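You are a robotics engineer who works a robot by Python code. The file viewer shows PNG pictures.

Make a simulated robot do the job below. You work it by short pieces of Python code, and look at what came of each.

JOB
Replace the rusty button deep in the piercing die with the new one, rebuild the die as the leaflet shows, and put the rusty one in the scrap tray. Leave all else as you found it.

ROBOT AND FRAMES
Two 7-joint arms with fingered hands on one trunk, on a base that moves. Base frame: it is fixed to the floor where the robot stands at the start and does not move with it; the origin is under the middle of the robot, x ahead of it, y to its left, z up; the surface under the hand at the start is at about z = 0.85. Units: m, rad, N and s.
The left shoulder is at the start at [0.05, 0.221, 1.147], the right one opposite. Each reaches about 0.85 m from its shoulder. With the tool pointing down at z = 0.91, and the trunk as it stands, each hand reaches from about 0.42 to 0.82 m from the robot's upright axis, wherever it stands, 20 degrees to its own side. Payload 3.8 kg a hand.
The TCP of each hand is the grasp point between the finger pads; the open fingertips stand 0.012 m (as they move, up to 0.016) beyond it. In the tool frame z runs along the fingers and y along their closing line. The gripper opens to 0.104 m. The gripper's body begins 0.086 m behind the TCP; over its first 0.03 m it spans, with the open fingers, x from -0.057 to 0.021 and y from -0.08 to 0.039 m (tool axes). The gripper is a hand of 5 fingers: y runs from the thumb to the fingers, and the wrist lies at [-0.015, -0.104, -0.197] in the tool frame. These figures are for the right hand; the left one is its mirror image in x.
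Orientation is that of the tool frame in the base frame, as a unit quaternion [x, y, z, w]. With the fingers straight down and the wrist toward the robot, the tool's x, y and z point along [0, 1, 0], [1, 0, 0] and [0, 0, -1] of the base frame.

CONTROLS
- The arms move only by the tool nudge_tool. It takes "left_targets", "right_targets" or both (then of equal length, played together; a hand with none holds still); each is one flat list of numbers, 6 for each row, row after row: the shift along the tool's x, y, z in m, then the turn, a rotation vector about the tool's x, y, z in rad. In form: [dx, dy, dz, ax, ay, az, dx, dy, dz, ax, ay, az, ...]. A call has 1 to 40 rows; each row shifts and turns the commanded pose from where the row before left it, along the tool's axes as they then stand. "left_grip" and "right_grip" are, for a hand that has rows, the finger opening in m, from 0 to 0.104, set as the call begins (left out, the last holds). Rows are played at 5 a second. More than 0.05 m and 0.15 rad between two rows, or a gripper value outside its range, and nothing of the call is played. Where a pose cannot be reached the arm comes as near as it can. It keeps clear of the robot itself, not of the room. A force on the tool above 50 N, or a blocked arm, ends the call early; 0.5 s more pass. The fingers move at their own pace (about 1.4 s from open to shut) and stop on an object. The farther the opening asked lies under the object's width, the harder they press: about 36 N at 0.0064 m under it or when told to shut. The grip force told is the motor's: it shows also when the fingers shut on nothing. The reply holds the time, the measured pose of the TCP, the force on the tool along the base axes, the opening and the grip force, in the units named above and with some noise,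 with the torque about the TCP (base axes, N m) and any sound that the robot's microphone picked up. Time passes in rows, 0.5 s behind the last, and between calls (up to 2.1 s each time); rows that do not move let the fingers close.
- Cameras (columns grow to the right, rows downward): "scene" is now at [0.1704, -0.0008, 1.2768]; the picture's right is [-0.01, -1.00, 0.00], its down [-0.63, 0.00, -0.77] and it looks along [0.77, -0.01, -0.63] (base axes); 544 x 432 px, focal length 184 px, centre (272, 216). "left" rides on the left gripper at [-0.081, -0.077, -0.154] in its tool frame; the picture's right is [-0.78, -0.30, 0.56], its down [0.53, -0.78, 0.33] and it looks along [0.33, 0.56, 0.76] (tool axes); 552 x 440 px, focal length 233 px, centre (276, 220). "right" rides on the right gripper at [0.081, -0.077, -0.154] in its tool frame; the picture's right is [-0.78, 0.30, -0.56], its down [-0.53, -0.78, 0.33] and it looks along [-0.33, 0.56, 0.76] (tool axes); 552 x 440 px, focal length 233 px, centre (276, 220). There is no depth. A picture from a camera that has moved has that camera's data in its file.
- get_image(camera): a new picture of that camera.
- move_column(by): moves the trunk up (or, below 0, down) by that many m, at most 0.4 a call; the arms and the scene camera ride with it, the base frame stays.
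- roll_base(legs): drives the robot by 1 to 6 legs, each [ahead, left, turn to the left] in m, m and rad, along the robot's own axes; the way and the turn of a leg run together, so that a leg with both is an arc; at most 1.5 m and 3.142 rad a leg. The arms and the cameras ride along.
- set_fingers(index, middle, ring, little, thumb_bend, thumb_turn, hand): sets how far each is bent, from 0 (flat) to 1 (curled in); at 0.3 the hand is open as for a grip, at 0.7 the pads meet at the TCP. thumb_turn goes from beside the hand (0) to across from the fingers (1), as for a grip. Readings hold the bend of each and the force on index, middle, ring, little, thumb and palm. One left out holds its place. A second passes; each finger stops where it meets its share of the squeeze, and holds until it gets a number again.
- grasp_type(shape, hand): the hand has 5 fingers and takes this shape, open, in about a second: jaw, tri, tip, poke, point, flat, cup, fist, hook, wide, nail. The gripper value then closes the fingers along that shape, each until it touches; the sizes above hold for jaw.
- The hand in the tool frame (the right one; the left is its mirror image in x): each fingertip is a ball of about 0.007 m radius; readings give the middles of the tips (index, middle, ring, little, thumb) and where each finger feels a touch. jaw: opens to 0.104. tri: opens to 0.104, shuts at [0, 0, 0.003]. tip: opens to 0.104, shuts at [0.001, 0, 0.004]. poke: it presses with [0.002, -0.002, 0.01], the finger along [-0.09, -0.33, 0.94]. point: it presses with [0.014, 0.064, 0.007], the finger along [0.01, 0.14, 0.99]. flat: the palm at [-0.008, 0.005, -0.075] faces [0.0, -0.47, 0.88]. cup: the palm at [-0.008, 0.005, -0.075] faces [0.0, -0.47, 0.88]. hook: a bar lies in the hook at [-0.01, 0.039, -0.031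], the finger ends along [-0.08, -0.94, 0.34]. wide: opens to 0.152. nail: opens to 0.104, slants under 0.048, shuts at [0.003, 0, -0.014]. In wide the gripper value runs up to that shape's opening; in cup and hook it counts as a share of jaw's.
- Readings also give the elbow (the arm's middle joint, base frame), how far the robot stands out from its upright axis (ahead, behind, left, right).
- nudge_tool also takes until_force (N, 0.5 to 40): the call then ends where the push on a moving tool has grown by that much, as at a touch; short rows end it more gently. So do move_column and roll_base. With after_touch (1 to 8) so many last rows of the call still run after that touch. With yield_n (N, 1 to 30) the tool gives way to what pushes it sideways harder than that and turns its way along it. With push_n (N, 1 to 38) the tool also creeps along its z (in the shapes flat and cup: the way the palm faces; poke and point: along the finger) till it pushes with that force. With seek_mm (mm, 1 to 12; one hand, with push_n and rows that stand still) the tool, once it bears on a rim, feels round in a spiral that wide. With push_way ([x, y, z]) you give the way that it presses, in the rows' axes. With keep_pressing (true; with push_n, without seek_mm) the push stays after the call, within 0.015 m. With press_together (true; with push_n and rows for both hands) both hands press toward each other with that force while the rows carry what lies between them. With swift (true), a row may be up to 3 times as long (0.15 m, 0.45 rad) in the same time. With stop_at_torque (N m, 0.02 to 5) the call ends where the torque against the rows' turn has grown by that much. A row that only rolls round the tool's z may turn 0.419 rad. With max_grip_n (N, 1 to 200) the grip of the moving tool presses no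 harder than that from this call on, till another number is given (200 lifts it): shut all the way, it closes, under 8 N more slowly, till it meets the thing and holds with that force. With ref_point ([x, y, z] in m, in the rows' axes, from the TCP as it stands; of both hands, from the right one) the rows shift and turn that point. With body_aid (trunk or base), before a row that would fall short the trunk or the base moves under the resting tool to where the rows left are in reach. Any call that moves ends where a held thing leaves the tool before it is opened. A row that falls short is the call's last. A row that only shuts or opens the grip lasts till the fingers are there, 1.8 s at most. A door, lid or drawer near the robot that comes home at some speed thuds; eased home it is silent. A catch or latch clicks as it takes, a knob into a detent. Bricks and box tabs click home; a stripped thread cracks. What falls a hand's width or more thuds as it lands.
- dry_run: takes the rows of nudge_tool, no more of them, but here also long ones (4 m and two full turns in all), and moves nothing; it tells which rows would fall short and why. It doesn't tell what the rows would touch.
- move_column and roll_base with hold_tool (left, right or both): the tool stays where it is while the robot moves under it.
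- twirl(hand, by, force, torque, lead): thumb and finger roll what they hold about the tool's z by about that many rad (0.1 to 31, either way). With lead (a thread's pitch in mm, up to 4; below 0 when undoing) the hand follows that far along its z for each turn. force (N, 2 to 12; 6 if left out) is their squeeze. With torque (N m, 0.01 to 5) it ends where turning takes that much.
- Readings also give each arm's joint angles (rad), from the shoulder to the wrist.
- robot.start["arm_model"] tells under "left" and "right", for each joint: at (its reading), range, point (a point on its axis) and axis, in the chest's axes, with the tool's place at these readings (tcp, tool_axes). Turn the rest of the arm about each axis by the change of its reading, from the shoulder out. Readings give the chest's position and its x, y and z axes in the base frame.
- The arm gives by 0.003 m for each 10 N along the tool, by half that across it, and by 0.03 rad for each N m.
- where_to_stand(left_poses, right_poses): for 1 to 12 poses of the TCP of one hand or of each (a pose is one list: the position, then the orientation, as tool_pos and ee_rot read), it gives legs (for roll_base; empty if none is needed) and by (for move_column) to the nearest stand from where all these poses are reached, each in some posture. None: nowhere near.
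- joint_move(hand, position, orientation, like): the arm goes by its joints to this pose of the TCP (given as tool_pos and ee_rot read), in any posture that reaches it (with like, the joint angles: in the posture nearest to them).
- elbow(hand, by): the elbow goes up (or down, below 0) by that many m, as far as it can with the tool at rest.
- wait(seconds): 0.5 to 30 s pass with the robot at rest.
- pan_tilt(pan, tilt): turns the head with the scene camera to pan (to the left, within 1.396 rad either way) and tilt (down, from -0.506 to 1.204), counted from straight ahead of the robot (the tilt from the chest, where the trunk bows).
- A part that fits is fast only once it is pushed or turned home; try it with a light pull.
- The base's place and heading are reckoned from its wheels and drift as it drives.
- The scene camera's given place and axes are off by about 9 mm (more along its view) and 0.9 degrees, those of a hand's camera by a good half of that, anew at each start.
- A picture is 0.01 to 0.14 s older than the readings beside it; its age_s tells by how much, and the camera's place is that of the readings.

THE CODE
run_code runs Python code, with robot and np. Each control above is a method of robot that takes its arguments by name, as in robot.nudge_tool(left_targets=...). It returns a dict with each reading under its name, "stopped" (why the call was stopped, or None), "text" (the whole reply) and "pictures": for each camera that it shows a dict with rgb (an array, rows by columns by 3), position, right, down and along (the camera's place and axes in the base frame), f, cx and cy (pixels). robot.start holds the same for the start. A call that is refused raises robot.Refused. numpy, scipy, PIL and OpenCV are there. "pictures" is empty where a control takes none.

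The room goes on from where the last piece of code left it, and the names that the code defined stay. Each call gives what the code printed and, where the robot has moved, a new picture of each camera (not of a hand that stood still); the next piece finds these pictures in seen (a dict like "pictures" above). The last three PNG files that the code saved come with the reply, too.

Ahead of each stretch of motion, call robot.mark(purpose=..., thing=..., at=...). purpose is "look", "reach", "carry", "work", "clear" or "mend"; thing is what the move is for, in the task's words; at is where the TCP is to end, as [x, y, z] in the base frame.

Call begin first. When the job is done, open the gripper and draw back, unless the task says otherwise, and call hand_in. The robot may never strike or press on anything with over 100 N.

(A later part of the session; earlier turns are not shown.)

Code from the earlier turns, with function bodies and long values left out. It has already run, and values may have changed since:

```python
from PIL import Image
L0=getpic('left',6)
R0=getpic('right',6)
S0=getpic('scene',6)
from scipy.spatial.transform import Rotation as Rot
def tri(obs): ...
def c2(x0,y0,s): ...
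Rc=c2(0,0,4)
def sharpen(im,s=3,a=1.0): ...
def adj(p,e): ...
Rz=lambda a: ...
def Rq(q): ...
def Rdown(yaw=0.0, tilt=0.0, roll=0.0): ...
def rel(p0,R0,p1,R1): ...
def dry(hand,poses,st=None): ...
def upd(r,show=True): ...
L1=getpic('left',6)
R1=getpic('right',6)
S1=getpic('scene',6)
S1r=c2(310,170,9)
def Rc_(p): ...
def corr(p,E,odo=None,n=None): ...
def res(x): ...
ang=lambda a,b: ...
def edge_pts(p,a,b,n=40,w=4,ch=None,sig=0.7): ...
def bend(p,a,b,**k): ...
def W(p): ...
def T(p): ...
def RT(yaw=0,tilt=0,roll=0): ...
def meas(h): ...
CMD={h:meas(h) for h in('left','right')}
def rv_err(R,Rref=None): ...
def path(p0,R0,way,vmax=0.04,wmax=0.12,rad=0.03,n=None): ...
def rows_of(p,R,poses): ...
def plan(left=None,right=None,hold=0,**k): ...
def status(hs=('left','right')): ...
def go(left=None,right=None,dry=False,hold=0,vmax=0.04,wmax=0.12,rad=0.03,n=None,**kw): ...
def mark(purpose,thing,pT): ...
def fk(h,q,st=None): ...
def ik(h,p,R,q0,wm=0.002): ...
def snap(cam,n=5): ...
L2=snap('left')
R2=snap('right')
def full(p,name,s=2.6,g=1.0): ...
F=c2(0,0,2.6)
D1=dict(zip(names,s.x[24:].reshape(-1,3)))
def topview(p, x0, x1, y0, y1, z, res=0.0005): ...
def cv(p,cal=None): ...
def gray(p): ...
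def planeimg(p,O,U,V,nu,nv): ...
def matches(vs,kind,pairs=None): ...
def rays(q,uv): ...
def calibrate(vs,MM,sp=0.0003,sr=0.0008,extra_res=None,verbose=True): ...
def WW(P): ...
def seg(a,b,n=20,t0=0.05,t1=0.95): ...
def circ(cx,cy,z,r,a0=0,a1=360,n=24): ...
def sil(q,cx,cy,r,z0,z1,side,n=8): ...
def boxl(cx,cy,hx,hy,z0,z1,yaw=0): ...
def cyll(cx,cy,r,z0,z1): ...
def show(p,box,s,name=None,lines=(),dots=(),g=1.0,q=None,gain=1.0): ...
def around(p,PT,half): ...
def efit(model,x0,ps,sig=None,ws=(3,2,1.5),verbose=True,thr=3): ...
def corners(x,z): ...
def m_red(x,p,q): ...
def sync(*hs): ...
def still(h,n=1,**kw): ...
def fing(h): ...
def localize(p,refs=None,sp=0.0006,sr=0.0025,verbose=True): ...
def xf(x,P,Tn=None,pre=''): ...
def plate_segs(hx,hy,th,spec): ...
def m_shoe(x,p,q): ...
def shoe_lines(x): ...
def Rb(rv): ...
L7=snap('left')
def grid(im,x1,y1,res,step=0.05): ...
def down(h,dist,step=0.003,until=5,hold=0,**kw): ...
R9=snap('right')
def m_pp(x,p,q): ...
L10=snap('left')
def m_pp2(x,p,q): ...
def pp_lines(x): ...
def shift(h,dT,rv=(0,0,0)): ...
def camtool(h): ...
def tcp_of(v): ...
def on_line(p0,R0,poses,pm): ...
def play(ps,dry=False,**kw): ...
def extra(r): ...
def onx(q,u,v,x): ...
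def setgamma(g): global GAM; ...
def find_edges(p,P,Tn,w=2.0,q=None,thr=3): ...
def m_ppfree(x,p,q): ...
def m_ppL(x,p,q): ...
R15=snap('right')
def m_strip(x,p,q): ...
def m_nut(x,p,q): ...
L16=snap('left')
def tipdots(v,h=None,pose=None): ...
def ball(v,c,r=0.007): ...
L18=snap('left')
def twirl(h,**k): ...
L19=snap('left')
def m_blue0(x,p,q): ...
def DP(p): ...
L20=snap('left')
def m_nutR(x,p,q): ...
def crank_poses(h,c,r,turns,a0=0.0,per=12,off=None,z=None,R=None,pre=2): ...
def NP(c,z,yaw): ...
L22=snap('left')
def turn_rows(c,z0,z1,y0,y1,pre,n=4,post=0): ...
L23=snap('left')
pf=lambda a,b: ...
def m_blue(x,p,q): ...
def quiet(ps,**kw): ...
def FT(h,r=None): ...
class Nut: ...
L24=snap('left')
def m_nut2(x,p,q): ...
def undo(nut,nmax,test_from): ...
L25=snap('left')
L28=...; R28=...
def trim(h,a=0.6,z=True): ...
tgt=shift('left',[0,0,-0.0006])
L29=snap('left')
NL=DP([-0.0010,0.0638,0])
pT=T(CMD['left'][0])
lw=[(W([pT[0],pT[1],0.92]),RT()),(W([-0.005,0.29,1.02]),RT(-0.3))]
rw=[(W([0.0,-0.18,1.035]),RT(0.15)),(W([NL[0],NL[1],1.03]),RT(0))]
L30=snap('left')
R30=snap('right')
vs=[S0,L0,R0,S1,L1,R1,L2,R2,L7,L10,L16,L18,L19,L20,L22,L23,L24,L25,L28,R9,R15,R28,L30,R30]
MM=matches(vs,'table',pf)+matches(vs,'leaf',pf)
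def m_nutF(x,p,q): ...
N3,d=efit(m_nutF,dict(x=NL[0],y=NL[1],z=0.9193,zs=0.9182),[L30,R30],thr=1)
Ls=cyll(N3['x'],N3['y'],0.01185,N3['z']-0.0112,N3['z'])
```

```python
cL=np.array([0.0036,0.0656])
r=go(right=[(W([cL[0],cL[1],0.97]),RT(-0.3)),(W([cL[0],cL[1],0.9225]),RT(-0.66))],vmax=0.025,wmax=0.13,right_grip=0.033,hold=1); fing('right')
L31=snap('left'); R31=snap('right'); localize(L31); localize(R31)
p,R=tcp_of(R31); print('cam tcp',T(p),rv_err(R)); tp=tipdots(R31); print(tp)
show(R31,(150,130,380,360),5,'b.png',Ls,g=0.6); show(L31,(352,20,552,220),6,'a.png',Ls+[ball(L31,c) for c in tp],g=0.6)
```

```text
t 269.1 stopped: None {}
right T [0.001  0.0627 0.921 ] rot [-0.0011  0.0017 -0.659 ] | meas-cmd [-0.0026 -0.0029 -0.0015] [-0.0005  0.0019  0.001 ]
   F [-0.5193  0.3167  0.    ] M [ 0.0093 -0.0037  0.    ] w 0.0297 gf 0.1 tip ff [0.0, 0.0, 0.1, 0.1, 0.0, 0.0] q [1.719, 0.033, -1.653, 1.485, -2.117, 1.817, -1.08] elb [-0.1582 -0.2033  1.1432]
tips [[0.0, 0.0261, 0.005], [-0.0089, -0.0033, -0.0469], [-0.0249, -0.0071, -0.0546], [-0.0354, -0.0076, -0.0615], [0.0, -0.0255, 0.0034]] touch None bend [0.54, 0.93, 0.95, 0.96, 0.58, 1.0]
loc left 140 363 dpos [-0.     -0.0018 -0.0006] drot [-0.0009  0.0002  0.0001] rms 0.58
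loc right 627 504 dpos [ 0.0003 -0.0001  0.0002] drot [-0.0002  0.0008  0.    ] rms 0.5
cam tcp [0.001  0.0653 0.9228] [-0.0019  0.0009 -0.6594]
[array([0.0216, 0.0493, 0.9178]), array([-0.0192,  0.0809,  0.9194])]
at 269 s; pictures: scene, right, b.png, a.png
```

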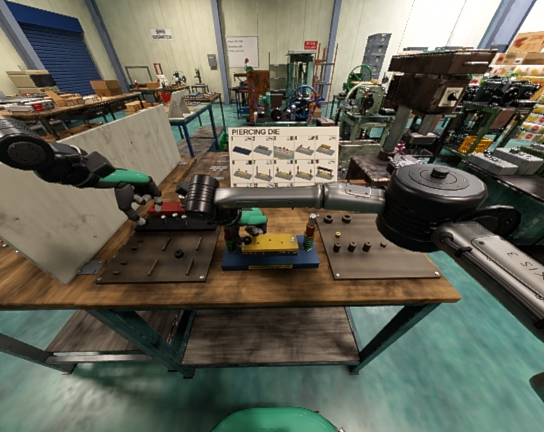

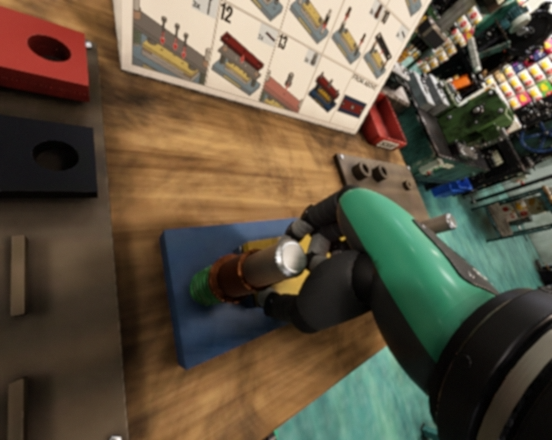

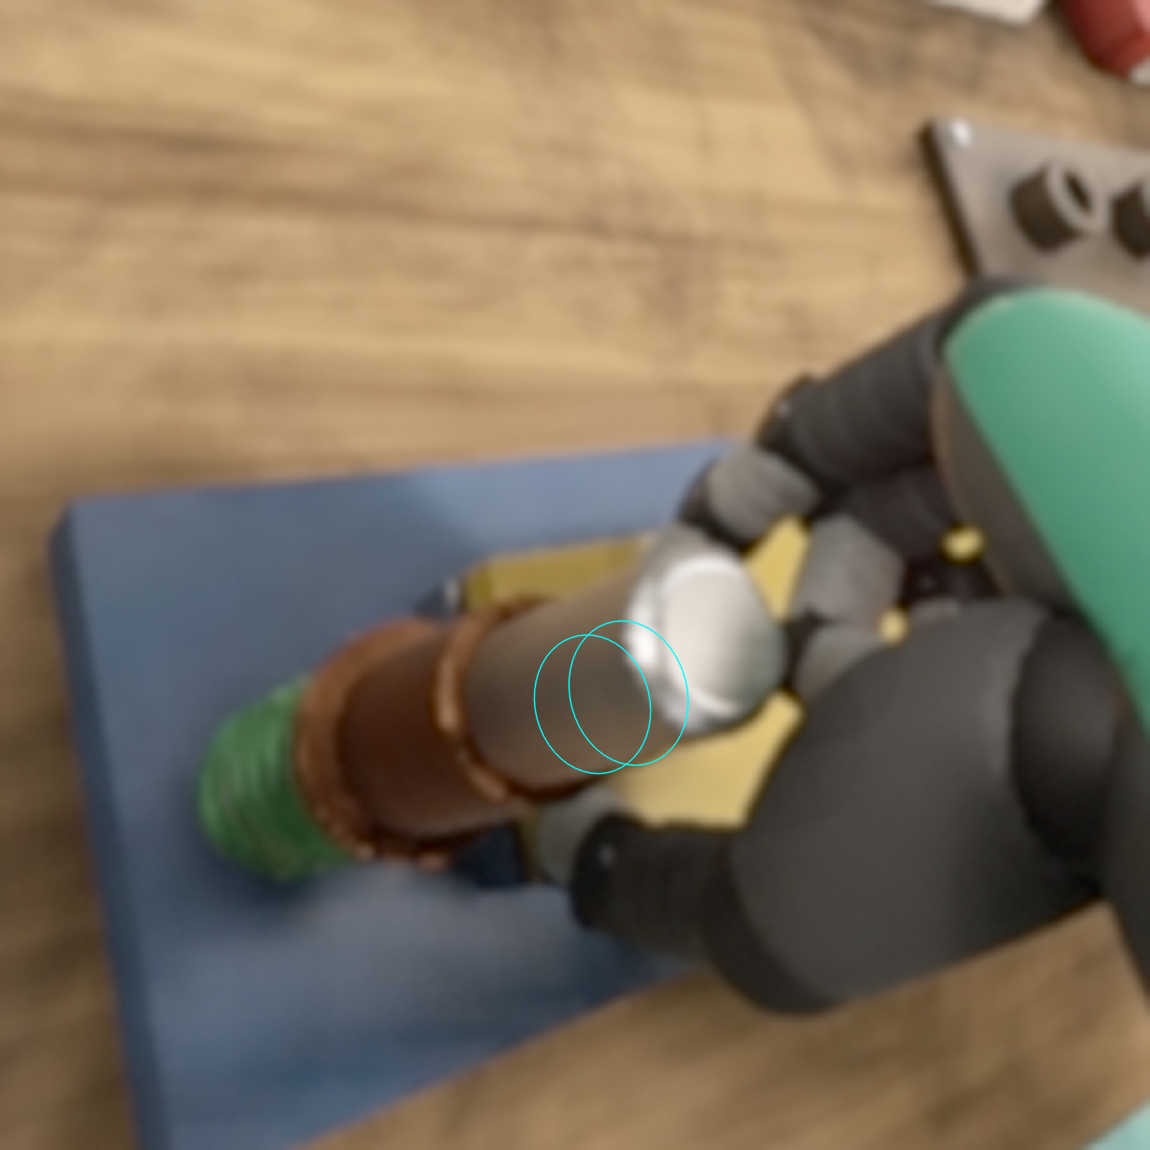

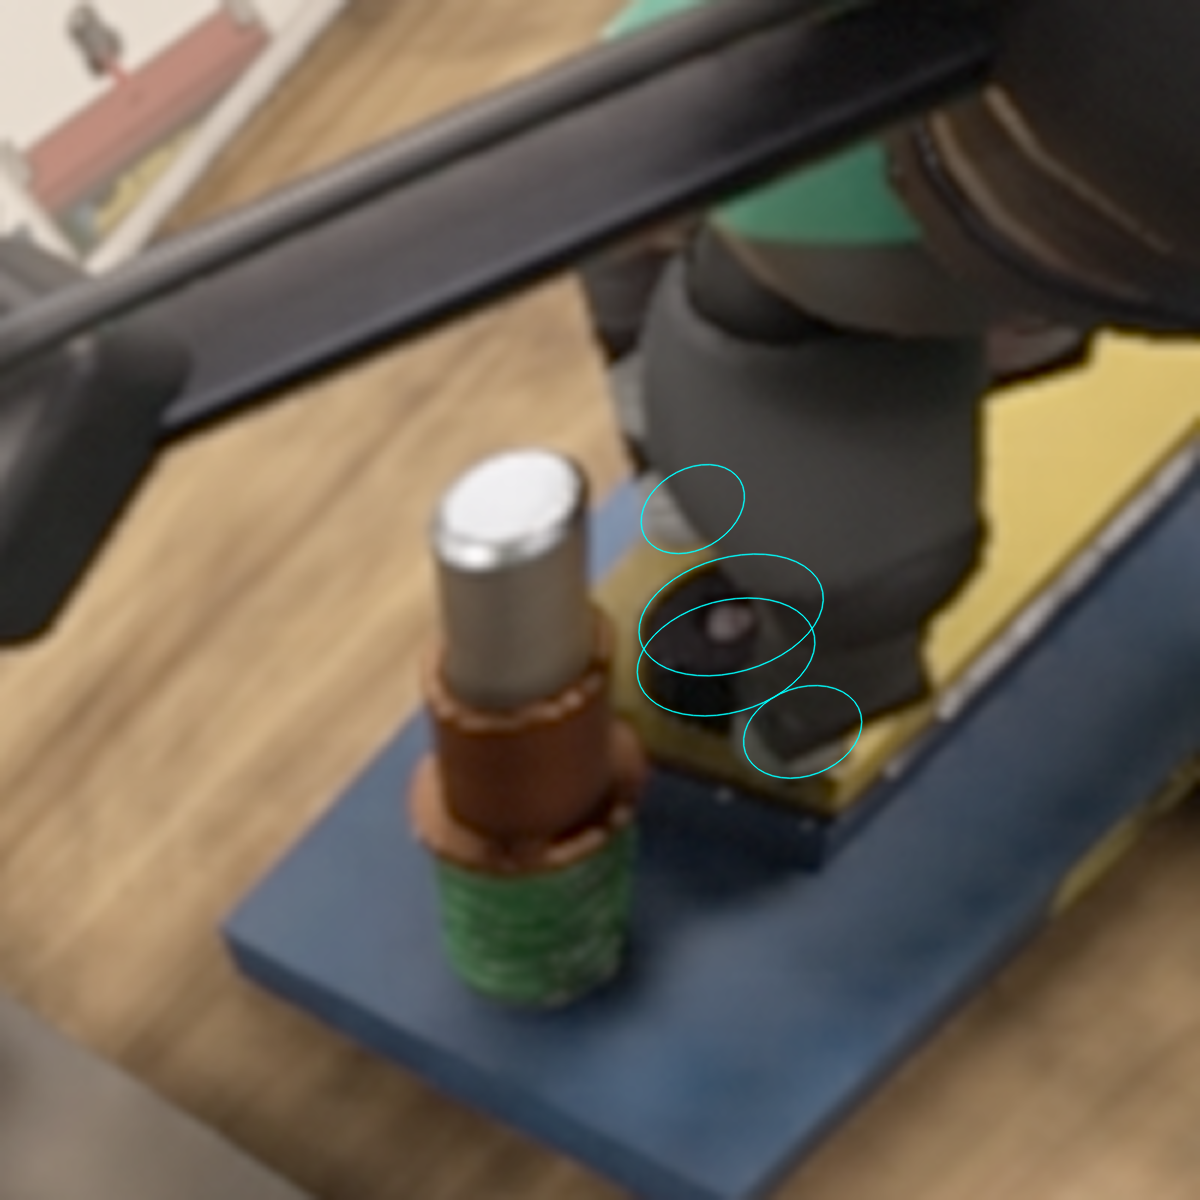

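```python
mark('work','left stripper nut',[0.0035,0.0657,0.921])
nL=Nut('right',[0.0050,0.0666],0.919,+1,grip=18,zmin=0.9210)
r=quiet({'right':[NP(nL.c,0.9210,-0.68)]})
r,Fv=nL.drive(); status(['right']); fing('right')
L32=snap('left'); R32=snap('right'); localize(L32); localize(R32)
p,R=tcp_of(R32); print('cam tcp',T(p),rv_err(R))
show(R32,(150,130,380,360),5,'b.png',Ls,g=0.6); show(L32,(352,20,552,220),6,'a.png',Ls,g=0.6)
```

```text
1 F [-2.9  1.8 -0.2] Mz 0.02 c [0.005  0.0666] z 0.9215 top 0.9193 ff 15.5 17.6 [0.0, 0.0112, 0.0041] [0.0039, -0.0109, 0.0033]  {}
right T [0.0028 0.0649 0.9215] rot [-0.0073 -0.      0.679 ] | meas-cmd [-0.0022 -0.0017  0.0002] [-0.0068 -0.0024 -0.001 ]
   F [-2.9305  1.8254 -0.2   ] M [ 0.0111 -0.026   0.02  ] w 0.0178 gf 18.2 tip ff [15.5, 0.0, 0.0, 0.1, 17.6, 0.0] q [1.749, 0.436, -1.688, 1.772, -2.016, 0.981, -2.327] elb [-0.1734 -0.3216  1.1518]
tips [[-0.0001, 0.015, 0.0036], [-0.0078, -0.0023, -0.0592], [-0.0243, -0.005, -0.0649], [-0.0371, -0.005, -0.0709], [0.0036, -0.0157, 0.0027]] touch [[0.0, 0.0112, 0.0041], None, None, None, [0.0039, -0.0109, 0.0033]] bend [0.64, 1.0, 1.0, 1.0, 0.64, 1.0]
loc left 316 481 dpos [-0.     -0.0019 -0.0005] drot [-0.0009  0.0003 -0.    ] rms 0.49
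loc right 101 393 dpos [-0.0001 -0.0011  0.001 ] drot [-0.0025  0.0009 -0.0025] rms 0.6
cam tcp [0.0021 0.0637 0.922 ] [-0.006  -0.0006  0.6783]
at 272 s; pictures: scene, right, b.png, a.png
```

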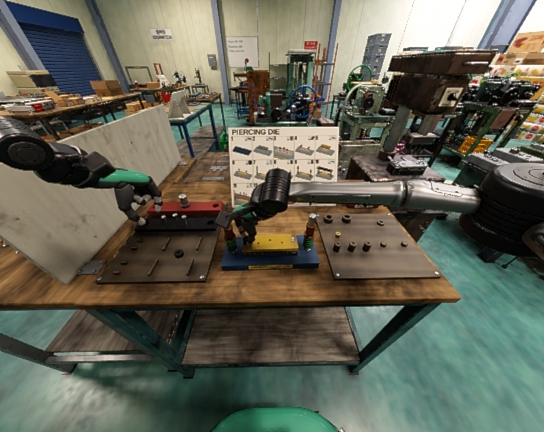

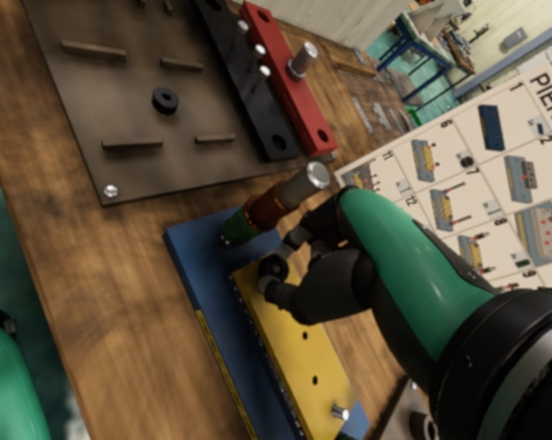

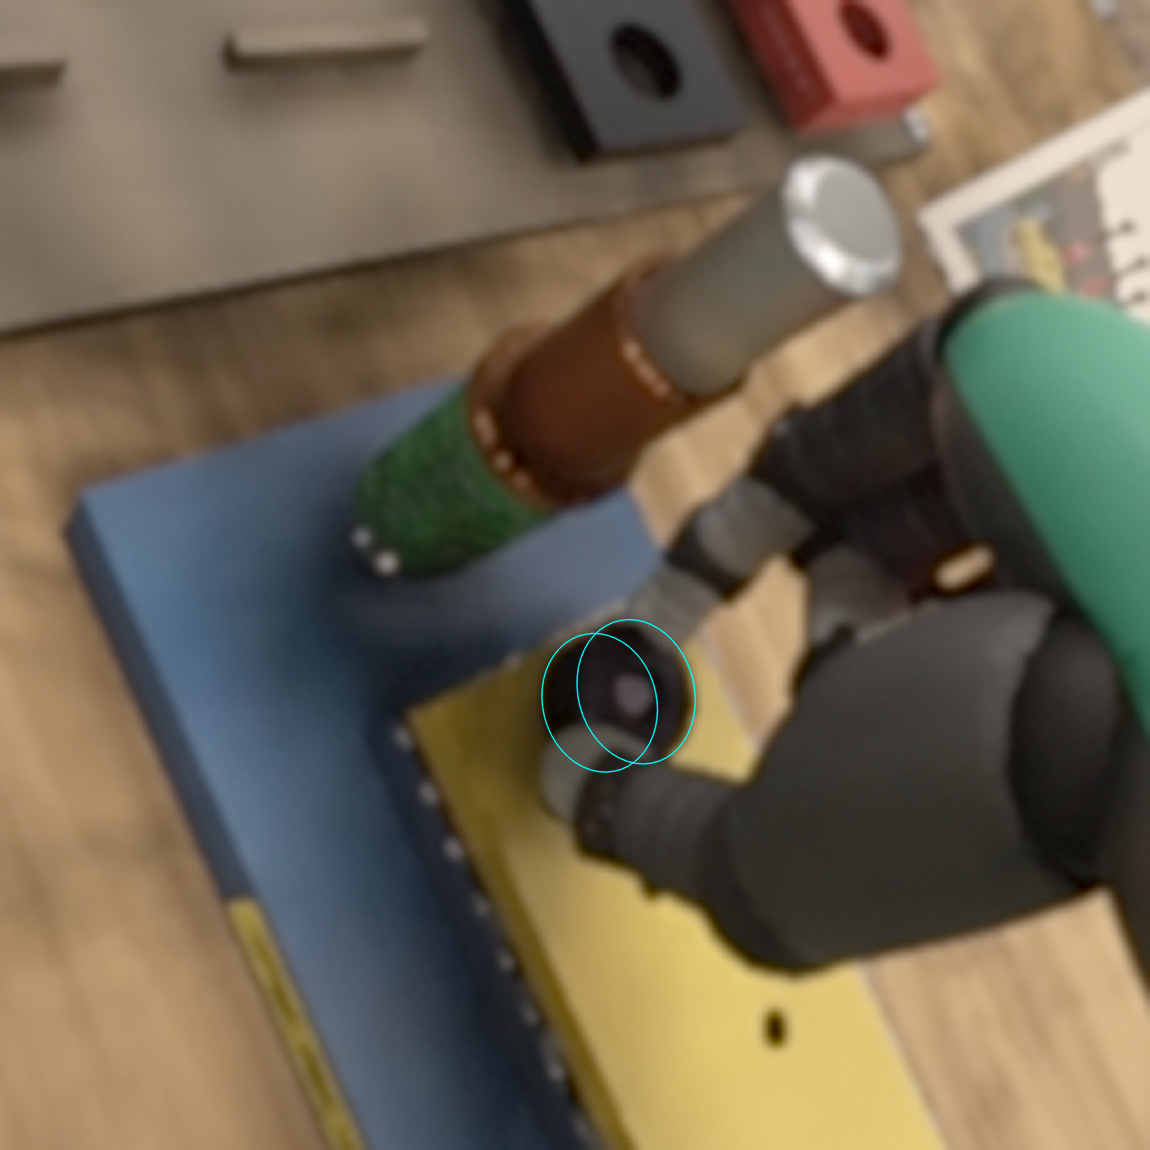

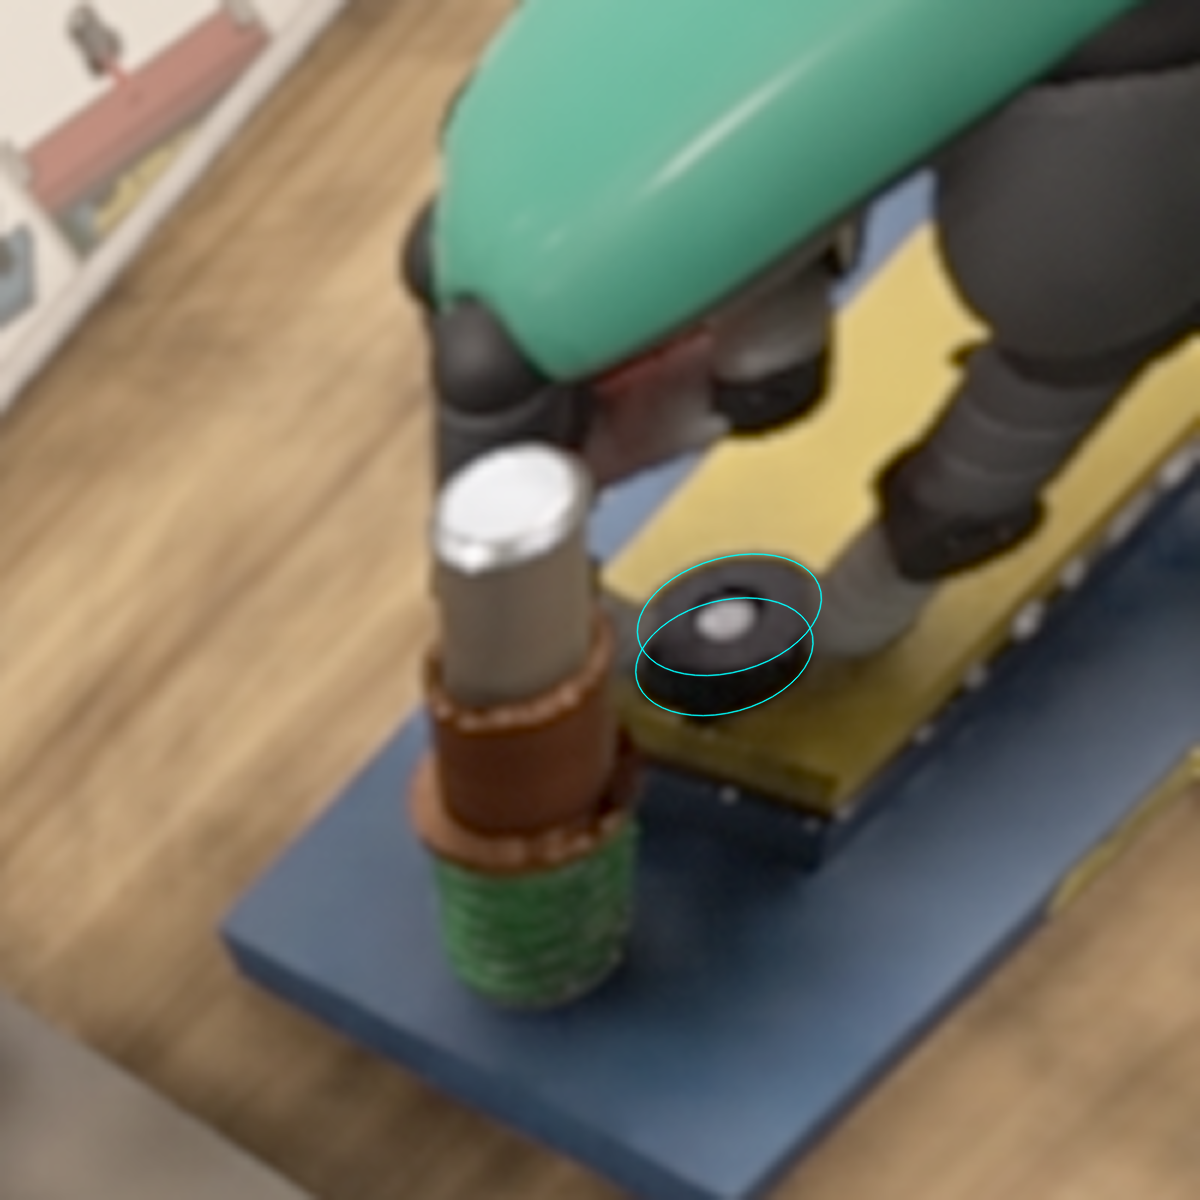

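```python
nL.grip=10
r=nL.back()
print(undo(nL,22,0.92245)); status(['right'])
L33=snap('left'); R33=snap('right'); localize(L33); localize(R33)
show(R33,(150,130,380,360),5,'b.png',Ls,g=0.6); show(L33,(352,20,552,220),6,'a.png',Ls,g=0.6)
N4,d=efit(m_nut2,dict(x=N3['x'],y=N3['y'],z=nL.top+0.001),[L33],dict(x=0.0003,y=0.0003),thr=1)
```

```text
2 F [-2.4  0.2  0.6] Mz 0.0 c [0.0047 0.0665] z 0.9218 top 0.9195 ff 7.6 9.8 [0.0011, 0.0111, 0.0036] [0.0001, -0.0114, 0.0029]  {}
3 F [-0.8  0.7 -0.3] Mz -0.02 c [0.0045 0.0663] z 0.9219 top 0.9198 ff 8.7 9.1 [-0.0008, 0.0112, 0.004] [0.0032, -0.0123, 0.0038]  {}
4 F [-2.3  0.3  1.7] Mz -0.03 c [0.0044 0.0663] z 0.9219 top 0.9201 ff 8.1 10.2 [0.0008, 0.011, 0.0041] [0.0012, -0.0119, 0.0036]  {}
5 F [-1.1  1.2  0.8] Mz -0.02 c [0.0042 0.0661] z 0.9214 top 0.9204 ff 8.7 9.7 [0.001, 0.0125, 0.0046] [0.0004, -0.0116, 0.0035]  {}
6 F [-1.9  0.6  0.8] Mz -0.01 c [0.004  0.0661] z 0.9229 top 0.9206 ff 8.6 9.6 [0.0005, 0.0109, 0.0044] [0.002, -0.0118, 0.0028]  {}
7 F [-2.6 -0.3  0.3] Mz -0.01 c [0.0038 0.066 ] z 0.9225 top 0.9209 ff 8.7 10.7 [0.001, 0.0113, 0.0038] [0.0, -0.0108, 0.003]  {}
8 F [-1.1  1.8  0.3] Mz 0.0 c [0.0037 0.0657] z 0.9225 top 0.9212 ff 8.1 8.8 [0.0012, 0.0114, 0.0042] [-0.0008, -0.0116, 0.0034]  {}
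9 F [ 1.3  0.5 -0.6] Mz -0.01 c [0.0035 0.0658] z 0.9223 top 0.9214 ff 9.2 8.5 [-0.0006, 0.0115, 0.0039] [0.0023, -0.0114, 0.0027]  {}
10 F [1.9 0.5 0.5] Mz -0.02 c [0.0035 0.0659] z 0.9226 top 0.9217 ff 10.5 8.2 [0.0002, 0.0118, 0.0045] [-0.0002, -0.012, 0.003]  {}
11 F [-0.7 -1.   0.1] Mz -0.03 c [0.0036 0.0661] z 0.9209 top 0.922 ff 7.9 8.1 [0.0012, 0.011, 0.0033] [-0.0013, -0.0113, 0.0017]  {}
12 F [0.4 1.1 1.1] Mz -0.05 c [0.0036 0.066 ] z 0.9214 top 0.9222 ff 6.9 6.4 [0.0004, 0.0113, 0.0041] [0.0018, -0.0107, 0.0034]  {}
13 F [ 1.1 -0.8 -1.3] Mz -0.01 c [0.0036 0.0661] z 0.9212 top 0.9225 ff 8.3 8.1 [0.0011, 0.0108, 0.0035] [0.0005, -0.0117, 0.0014]  {}
14 F [ 1.5  0.5 -3.5] Mz -0.05 c [0.0037 0.0661] z 0.922 top 0.9228 ff 9.1 7.0 [0.0013, 0.0115, 0.0047] [-0.001, -0.0121, 0.0022]  {}
15 F [-1.2  0.5 -3.3] Mz 0.0 c [0.0038 0.0663] z 0.9214 top 0.9231 ff 7.7 8.1 [0.0004, 0.0103, 0.0037] [0.0031, -0.0107, 0.0031]  {}
16 F [ 0.2  0.2 -2.7] Mz -0.02 c [0.0036 0.0662] z 0.9226 top 0.9233 ff 8.7 8.8 [0.0008, 0.0105, 0.0042] [-0.0002, -0.0124, 0.0024]  {}
17 F [ 0.3  1.6 -2.8] Mz -0.04 c [0.0036 0.0662] z 0.9223 top 0.9236 ff 9.7 8.2 [0.0013, 0.0117, 0.0036] [-0.0011, -0.0115, 0.0032]  {}
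18 F [ 0.1 -0.2 -1.2] Mz 0.0 c [0.0035 0.0664] z 0.9229 top 0.9239 ff 7.4 7.3 [-0.0005, 0.0118, 0.0041] [0.0015, -0.0108, 0.0022]  {}
free?
right T [0.0031 0.0647 0.9229] rot [ 0.0011 -0.0017  0.681 ] | meas-cmd [-0.0005 -0.0017 -0.001 ] [ 0.0016 -0.0012  0.001 ]
   F [ 0.1856 -0.0746 -0.5   ] M [-0.013  -0.0055  0.    ] w 0.0199 gf 9.9 tip ff [7.4, 0.0, 0.0, 0.1, 7.3, 0.0] q [1.78, 0.436, -1.719, 1.775, -1.995, 0.953, -2.318] elb [-0.1771 -0.323   1.1626]
loc left 317 480 dpos [-0.0001 -0.0018 -0.0004] drot [-0.0009  0.0004  0.0001] rms 0.48
loc right 101 392 dpos [-0.0001 -0.0004  0.001 ] drot [-0.0006  0.0008  0.0011] rms 0.6
edges [(30, 30)] med px 0.23 {'x': (0.00302, 0.00018), 'y': (0.06589, 0.00025), 'z': (0.92335, 0.00039)}
at 352 s; pictures: scene, b.png, a.png
```

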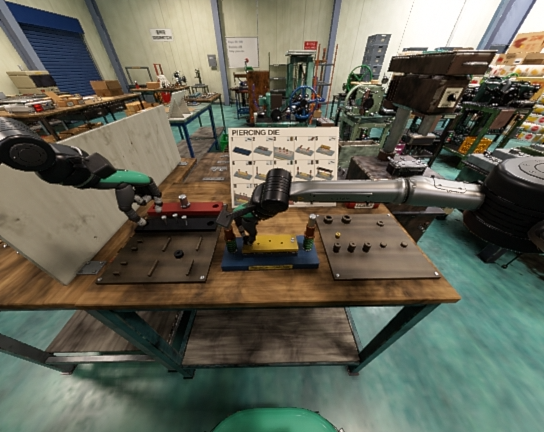

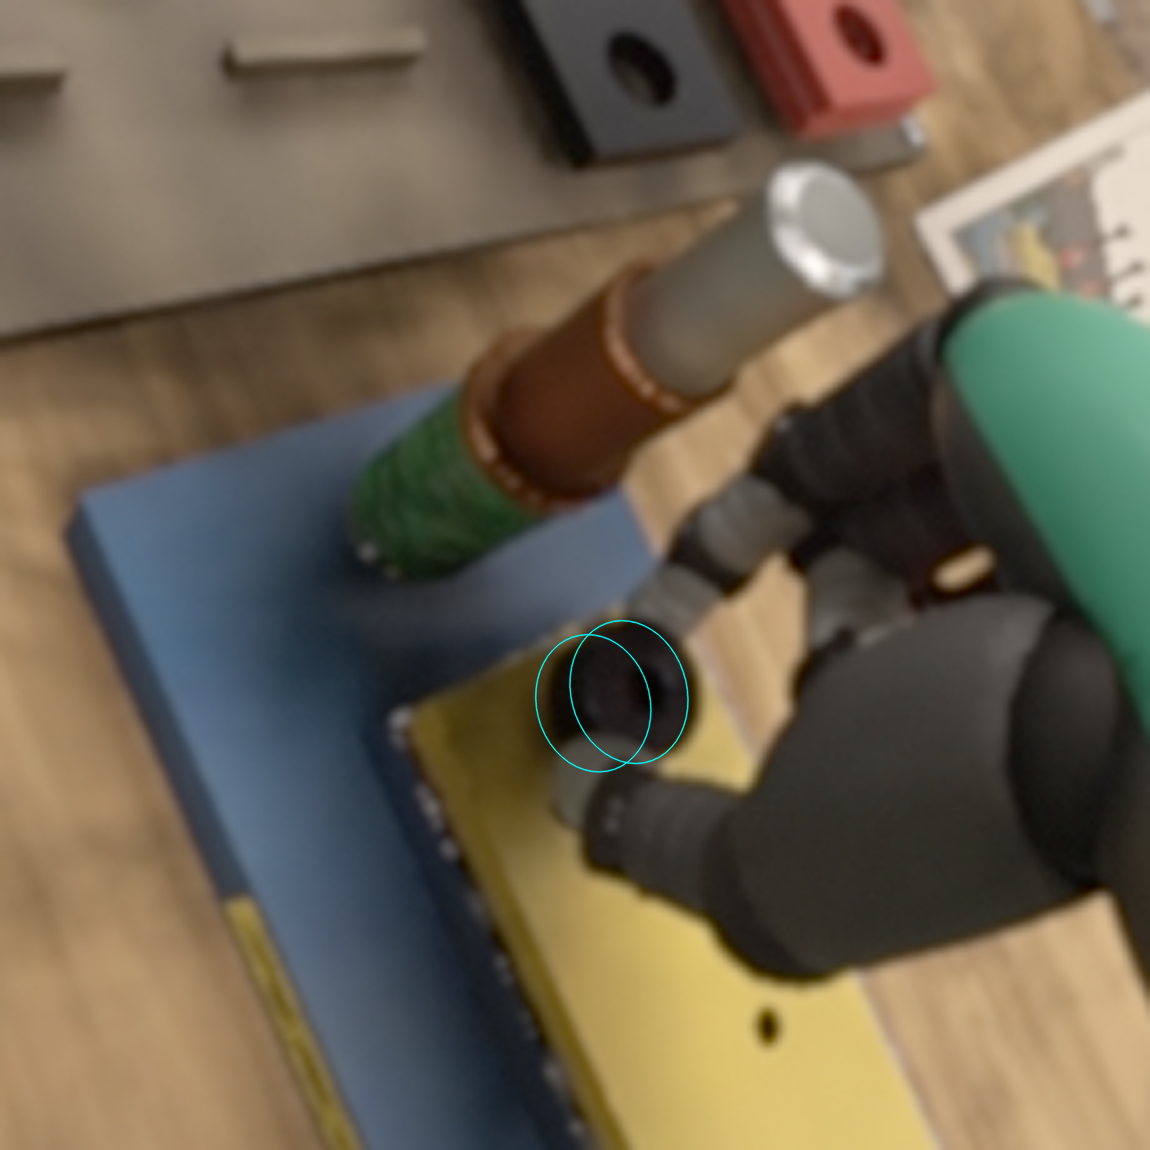

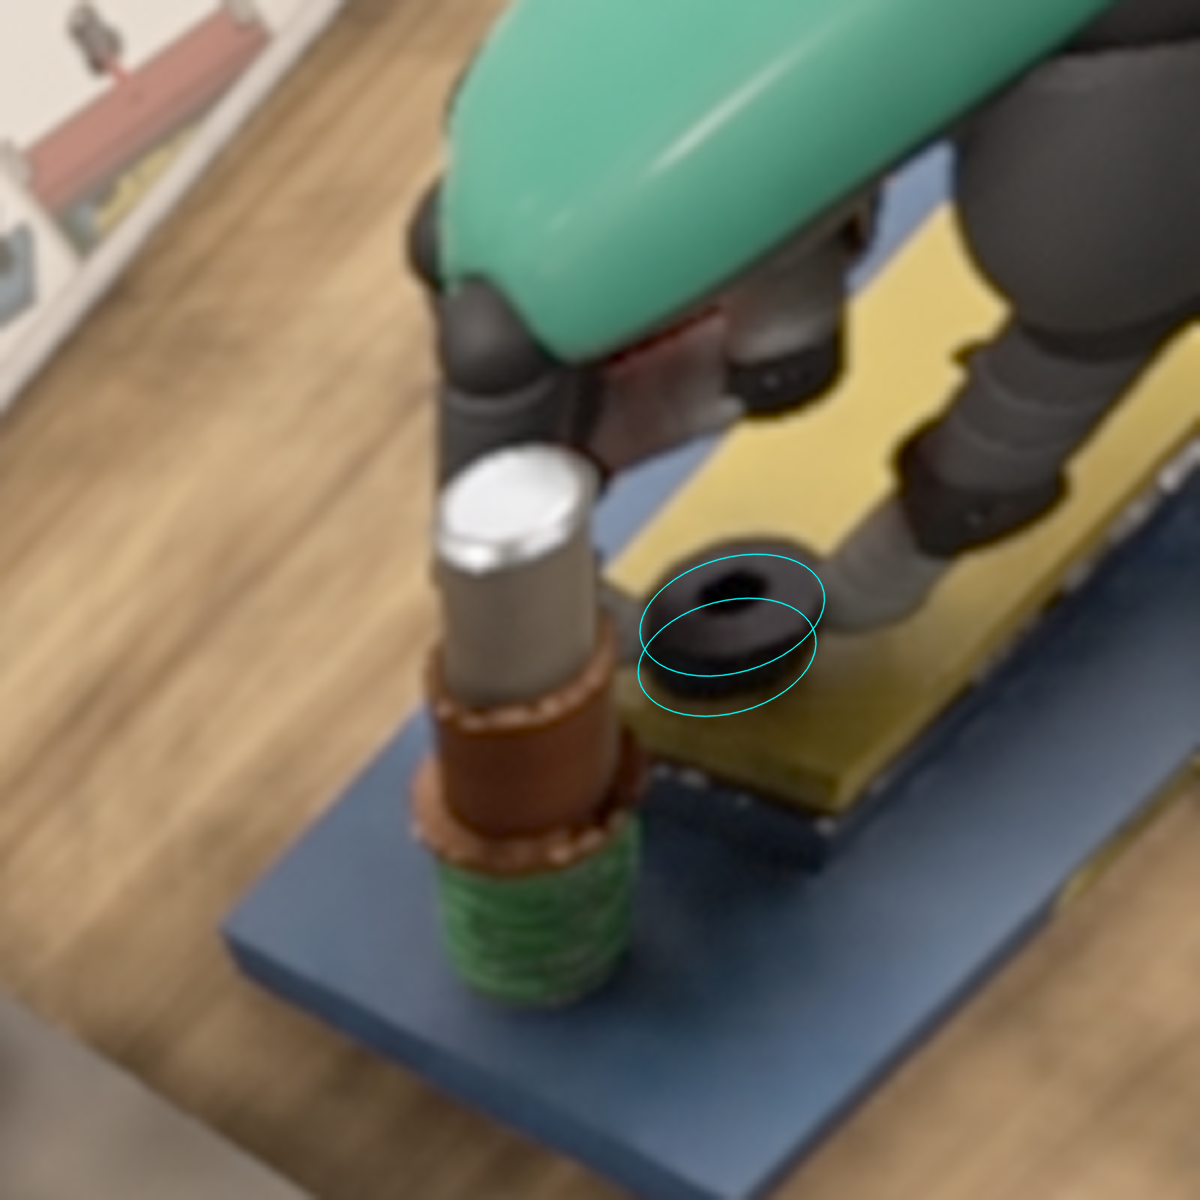

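```python
mark('carry','left stripper nut',[0.0,-0.332,0.885])
p,R=CMD['right']
r=play({'right':[(p+[0,0,z],R) for z in(0.003,0.006,0.010,0.015)]},until_force=4); fing('right')
L34=snap('left'); R34=snap('right')
show(R34,(150,130,380,360),5,'b.png',g=0.6); show(L34,(352,20,552,220),6,'a.png',g=0.6)
S1r_=c2(310,170,9)
for nm,o in dict(ped1=[(S1,*S1r(660,662)),(R2,*F(675,794)),(R0,*Rc(1163,902))],ped2=[(S1,*S1r(848,659)),(L22,404.5,38)]).items():
    X,e=tri([(cv(p),u,v) for p,u,v in o]); print(nm,T(X),e)
show(L22,(300,0,470,180),7,'c.png',g=0.6)
```

```text
t 353.5 stopped: stopped in row 3 (right hand): the force on the tool changed by as much as was asked; the commanded pose now lies on the row's line, as far along as the tool got {}
right T [0.0018 0.0638 0.9245] rot [0.     0.     0.6771] | meas-cmd [-0.0018 -0.0025  0.    ] [ 0.      0.     -0.0029]
   F [-1.0205  0.4105 -2.    ] M [0.0019 0.0316 0.    ] w 0.0193 gf 10.5 tip ff [7.2, 0.0, 0.1, 0.0, 7.8, 0.0] q [1.782, 0.436, -1.717, 1.775, -1.993, 0.956, -2.316] elb [-0.1771 -0.323   1.1626]
tips [[-0.0001, 0.0162, 0.0047], [-0.0088, -0.0024, -0.0595], [-0.0254, -0.0046, -0.0649], [-0.0376, -0.0051, -0.07], [0.0003, -0.0173, 0.0034]] touch [[0.0007, 0.012, 0.0037], None, None, None, [0.0015, -0.0107, 0.0033]] bend [0.63, 1.0, 1.0, 1.0, 0.63, 1.0]
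ped1 [ 0.0198 -0.3424  0.8749] [array([ 0.2, -0.2]), array([0.1, 0.2]), array([-0.4,  0. ])]
ped2 [ 0.094  -0.4874  0.7745] [array([-1.7,  3.1]), array([-3.4, -7.6])]
at 353 s; pictures: scene, b.png, a.png, c.png
```

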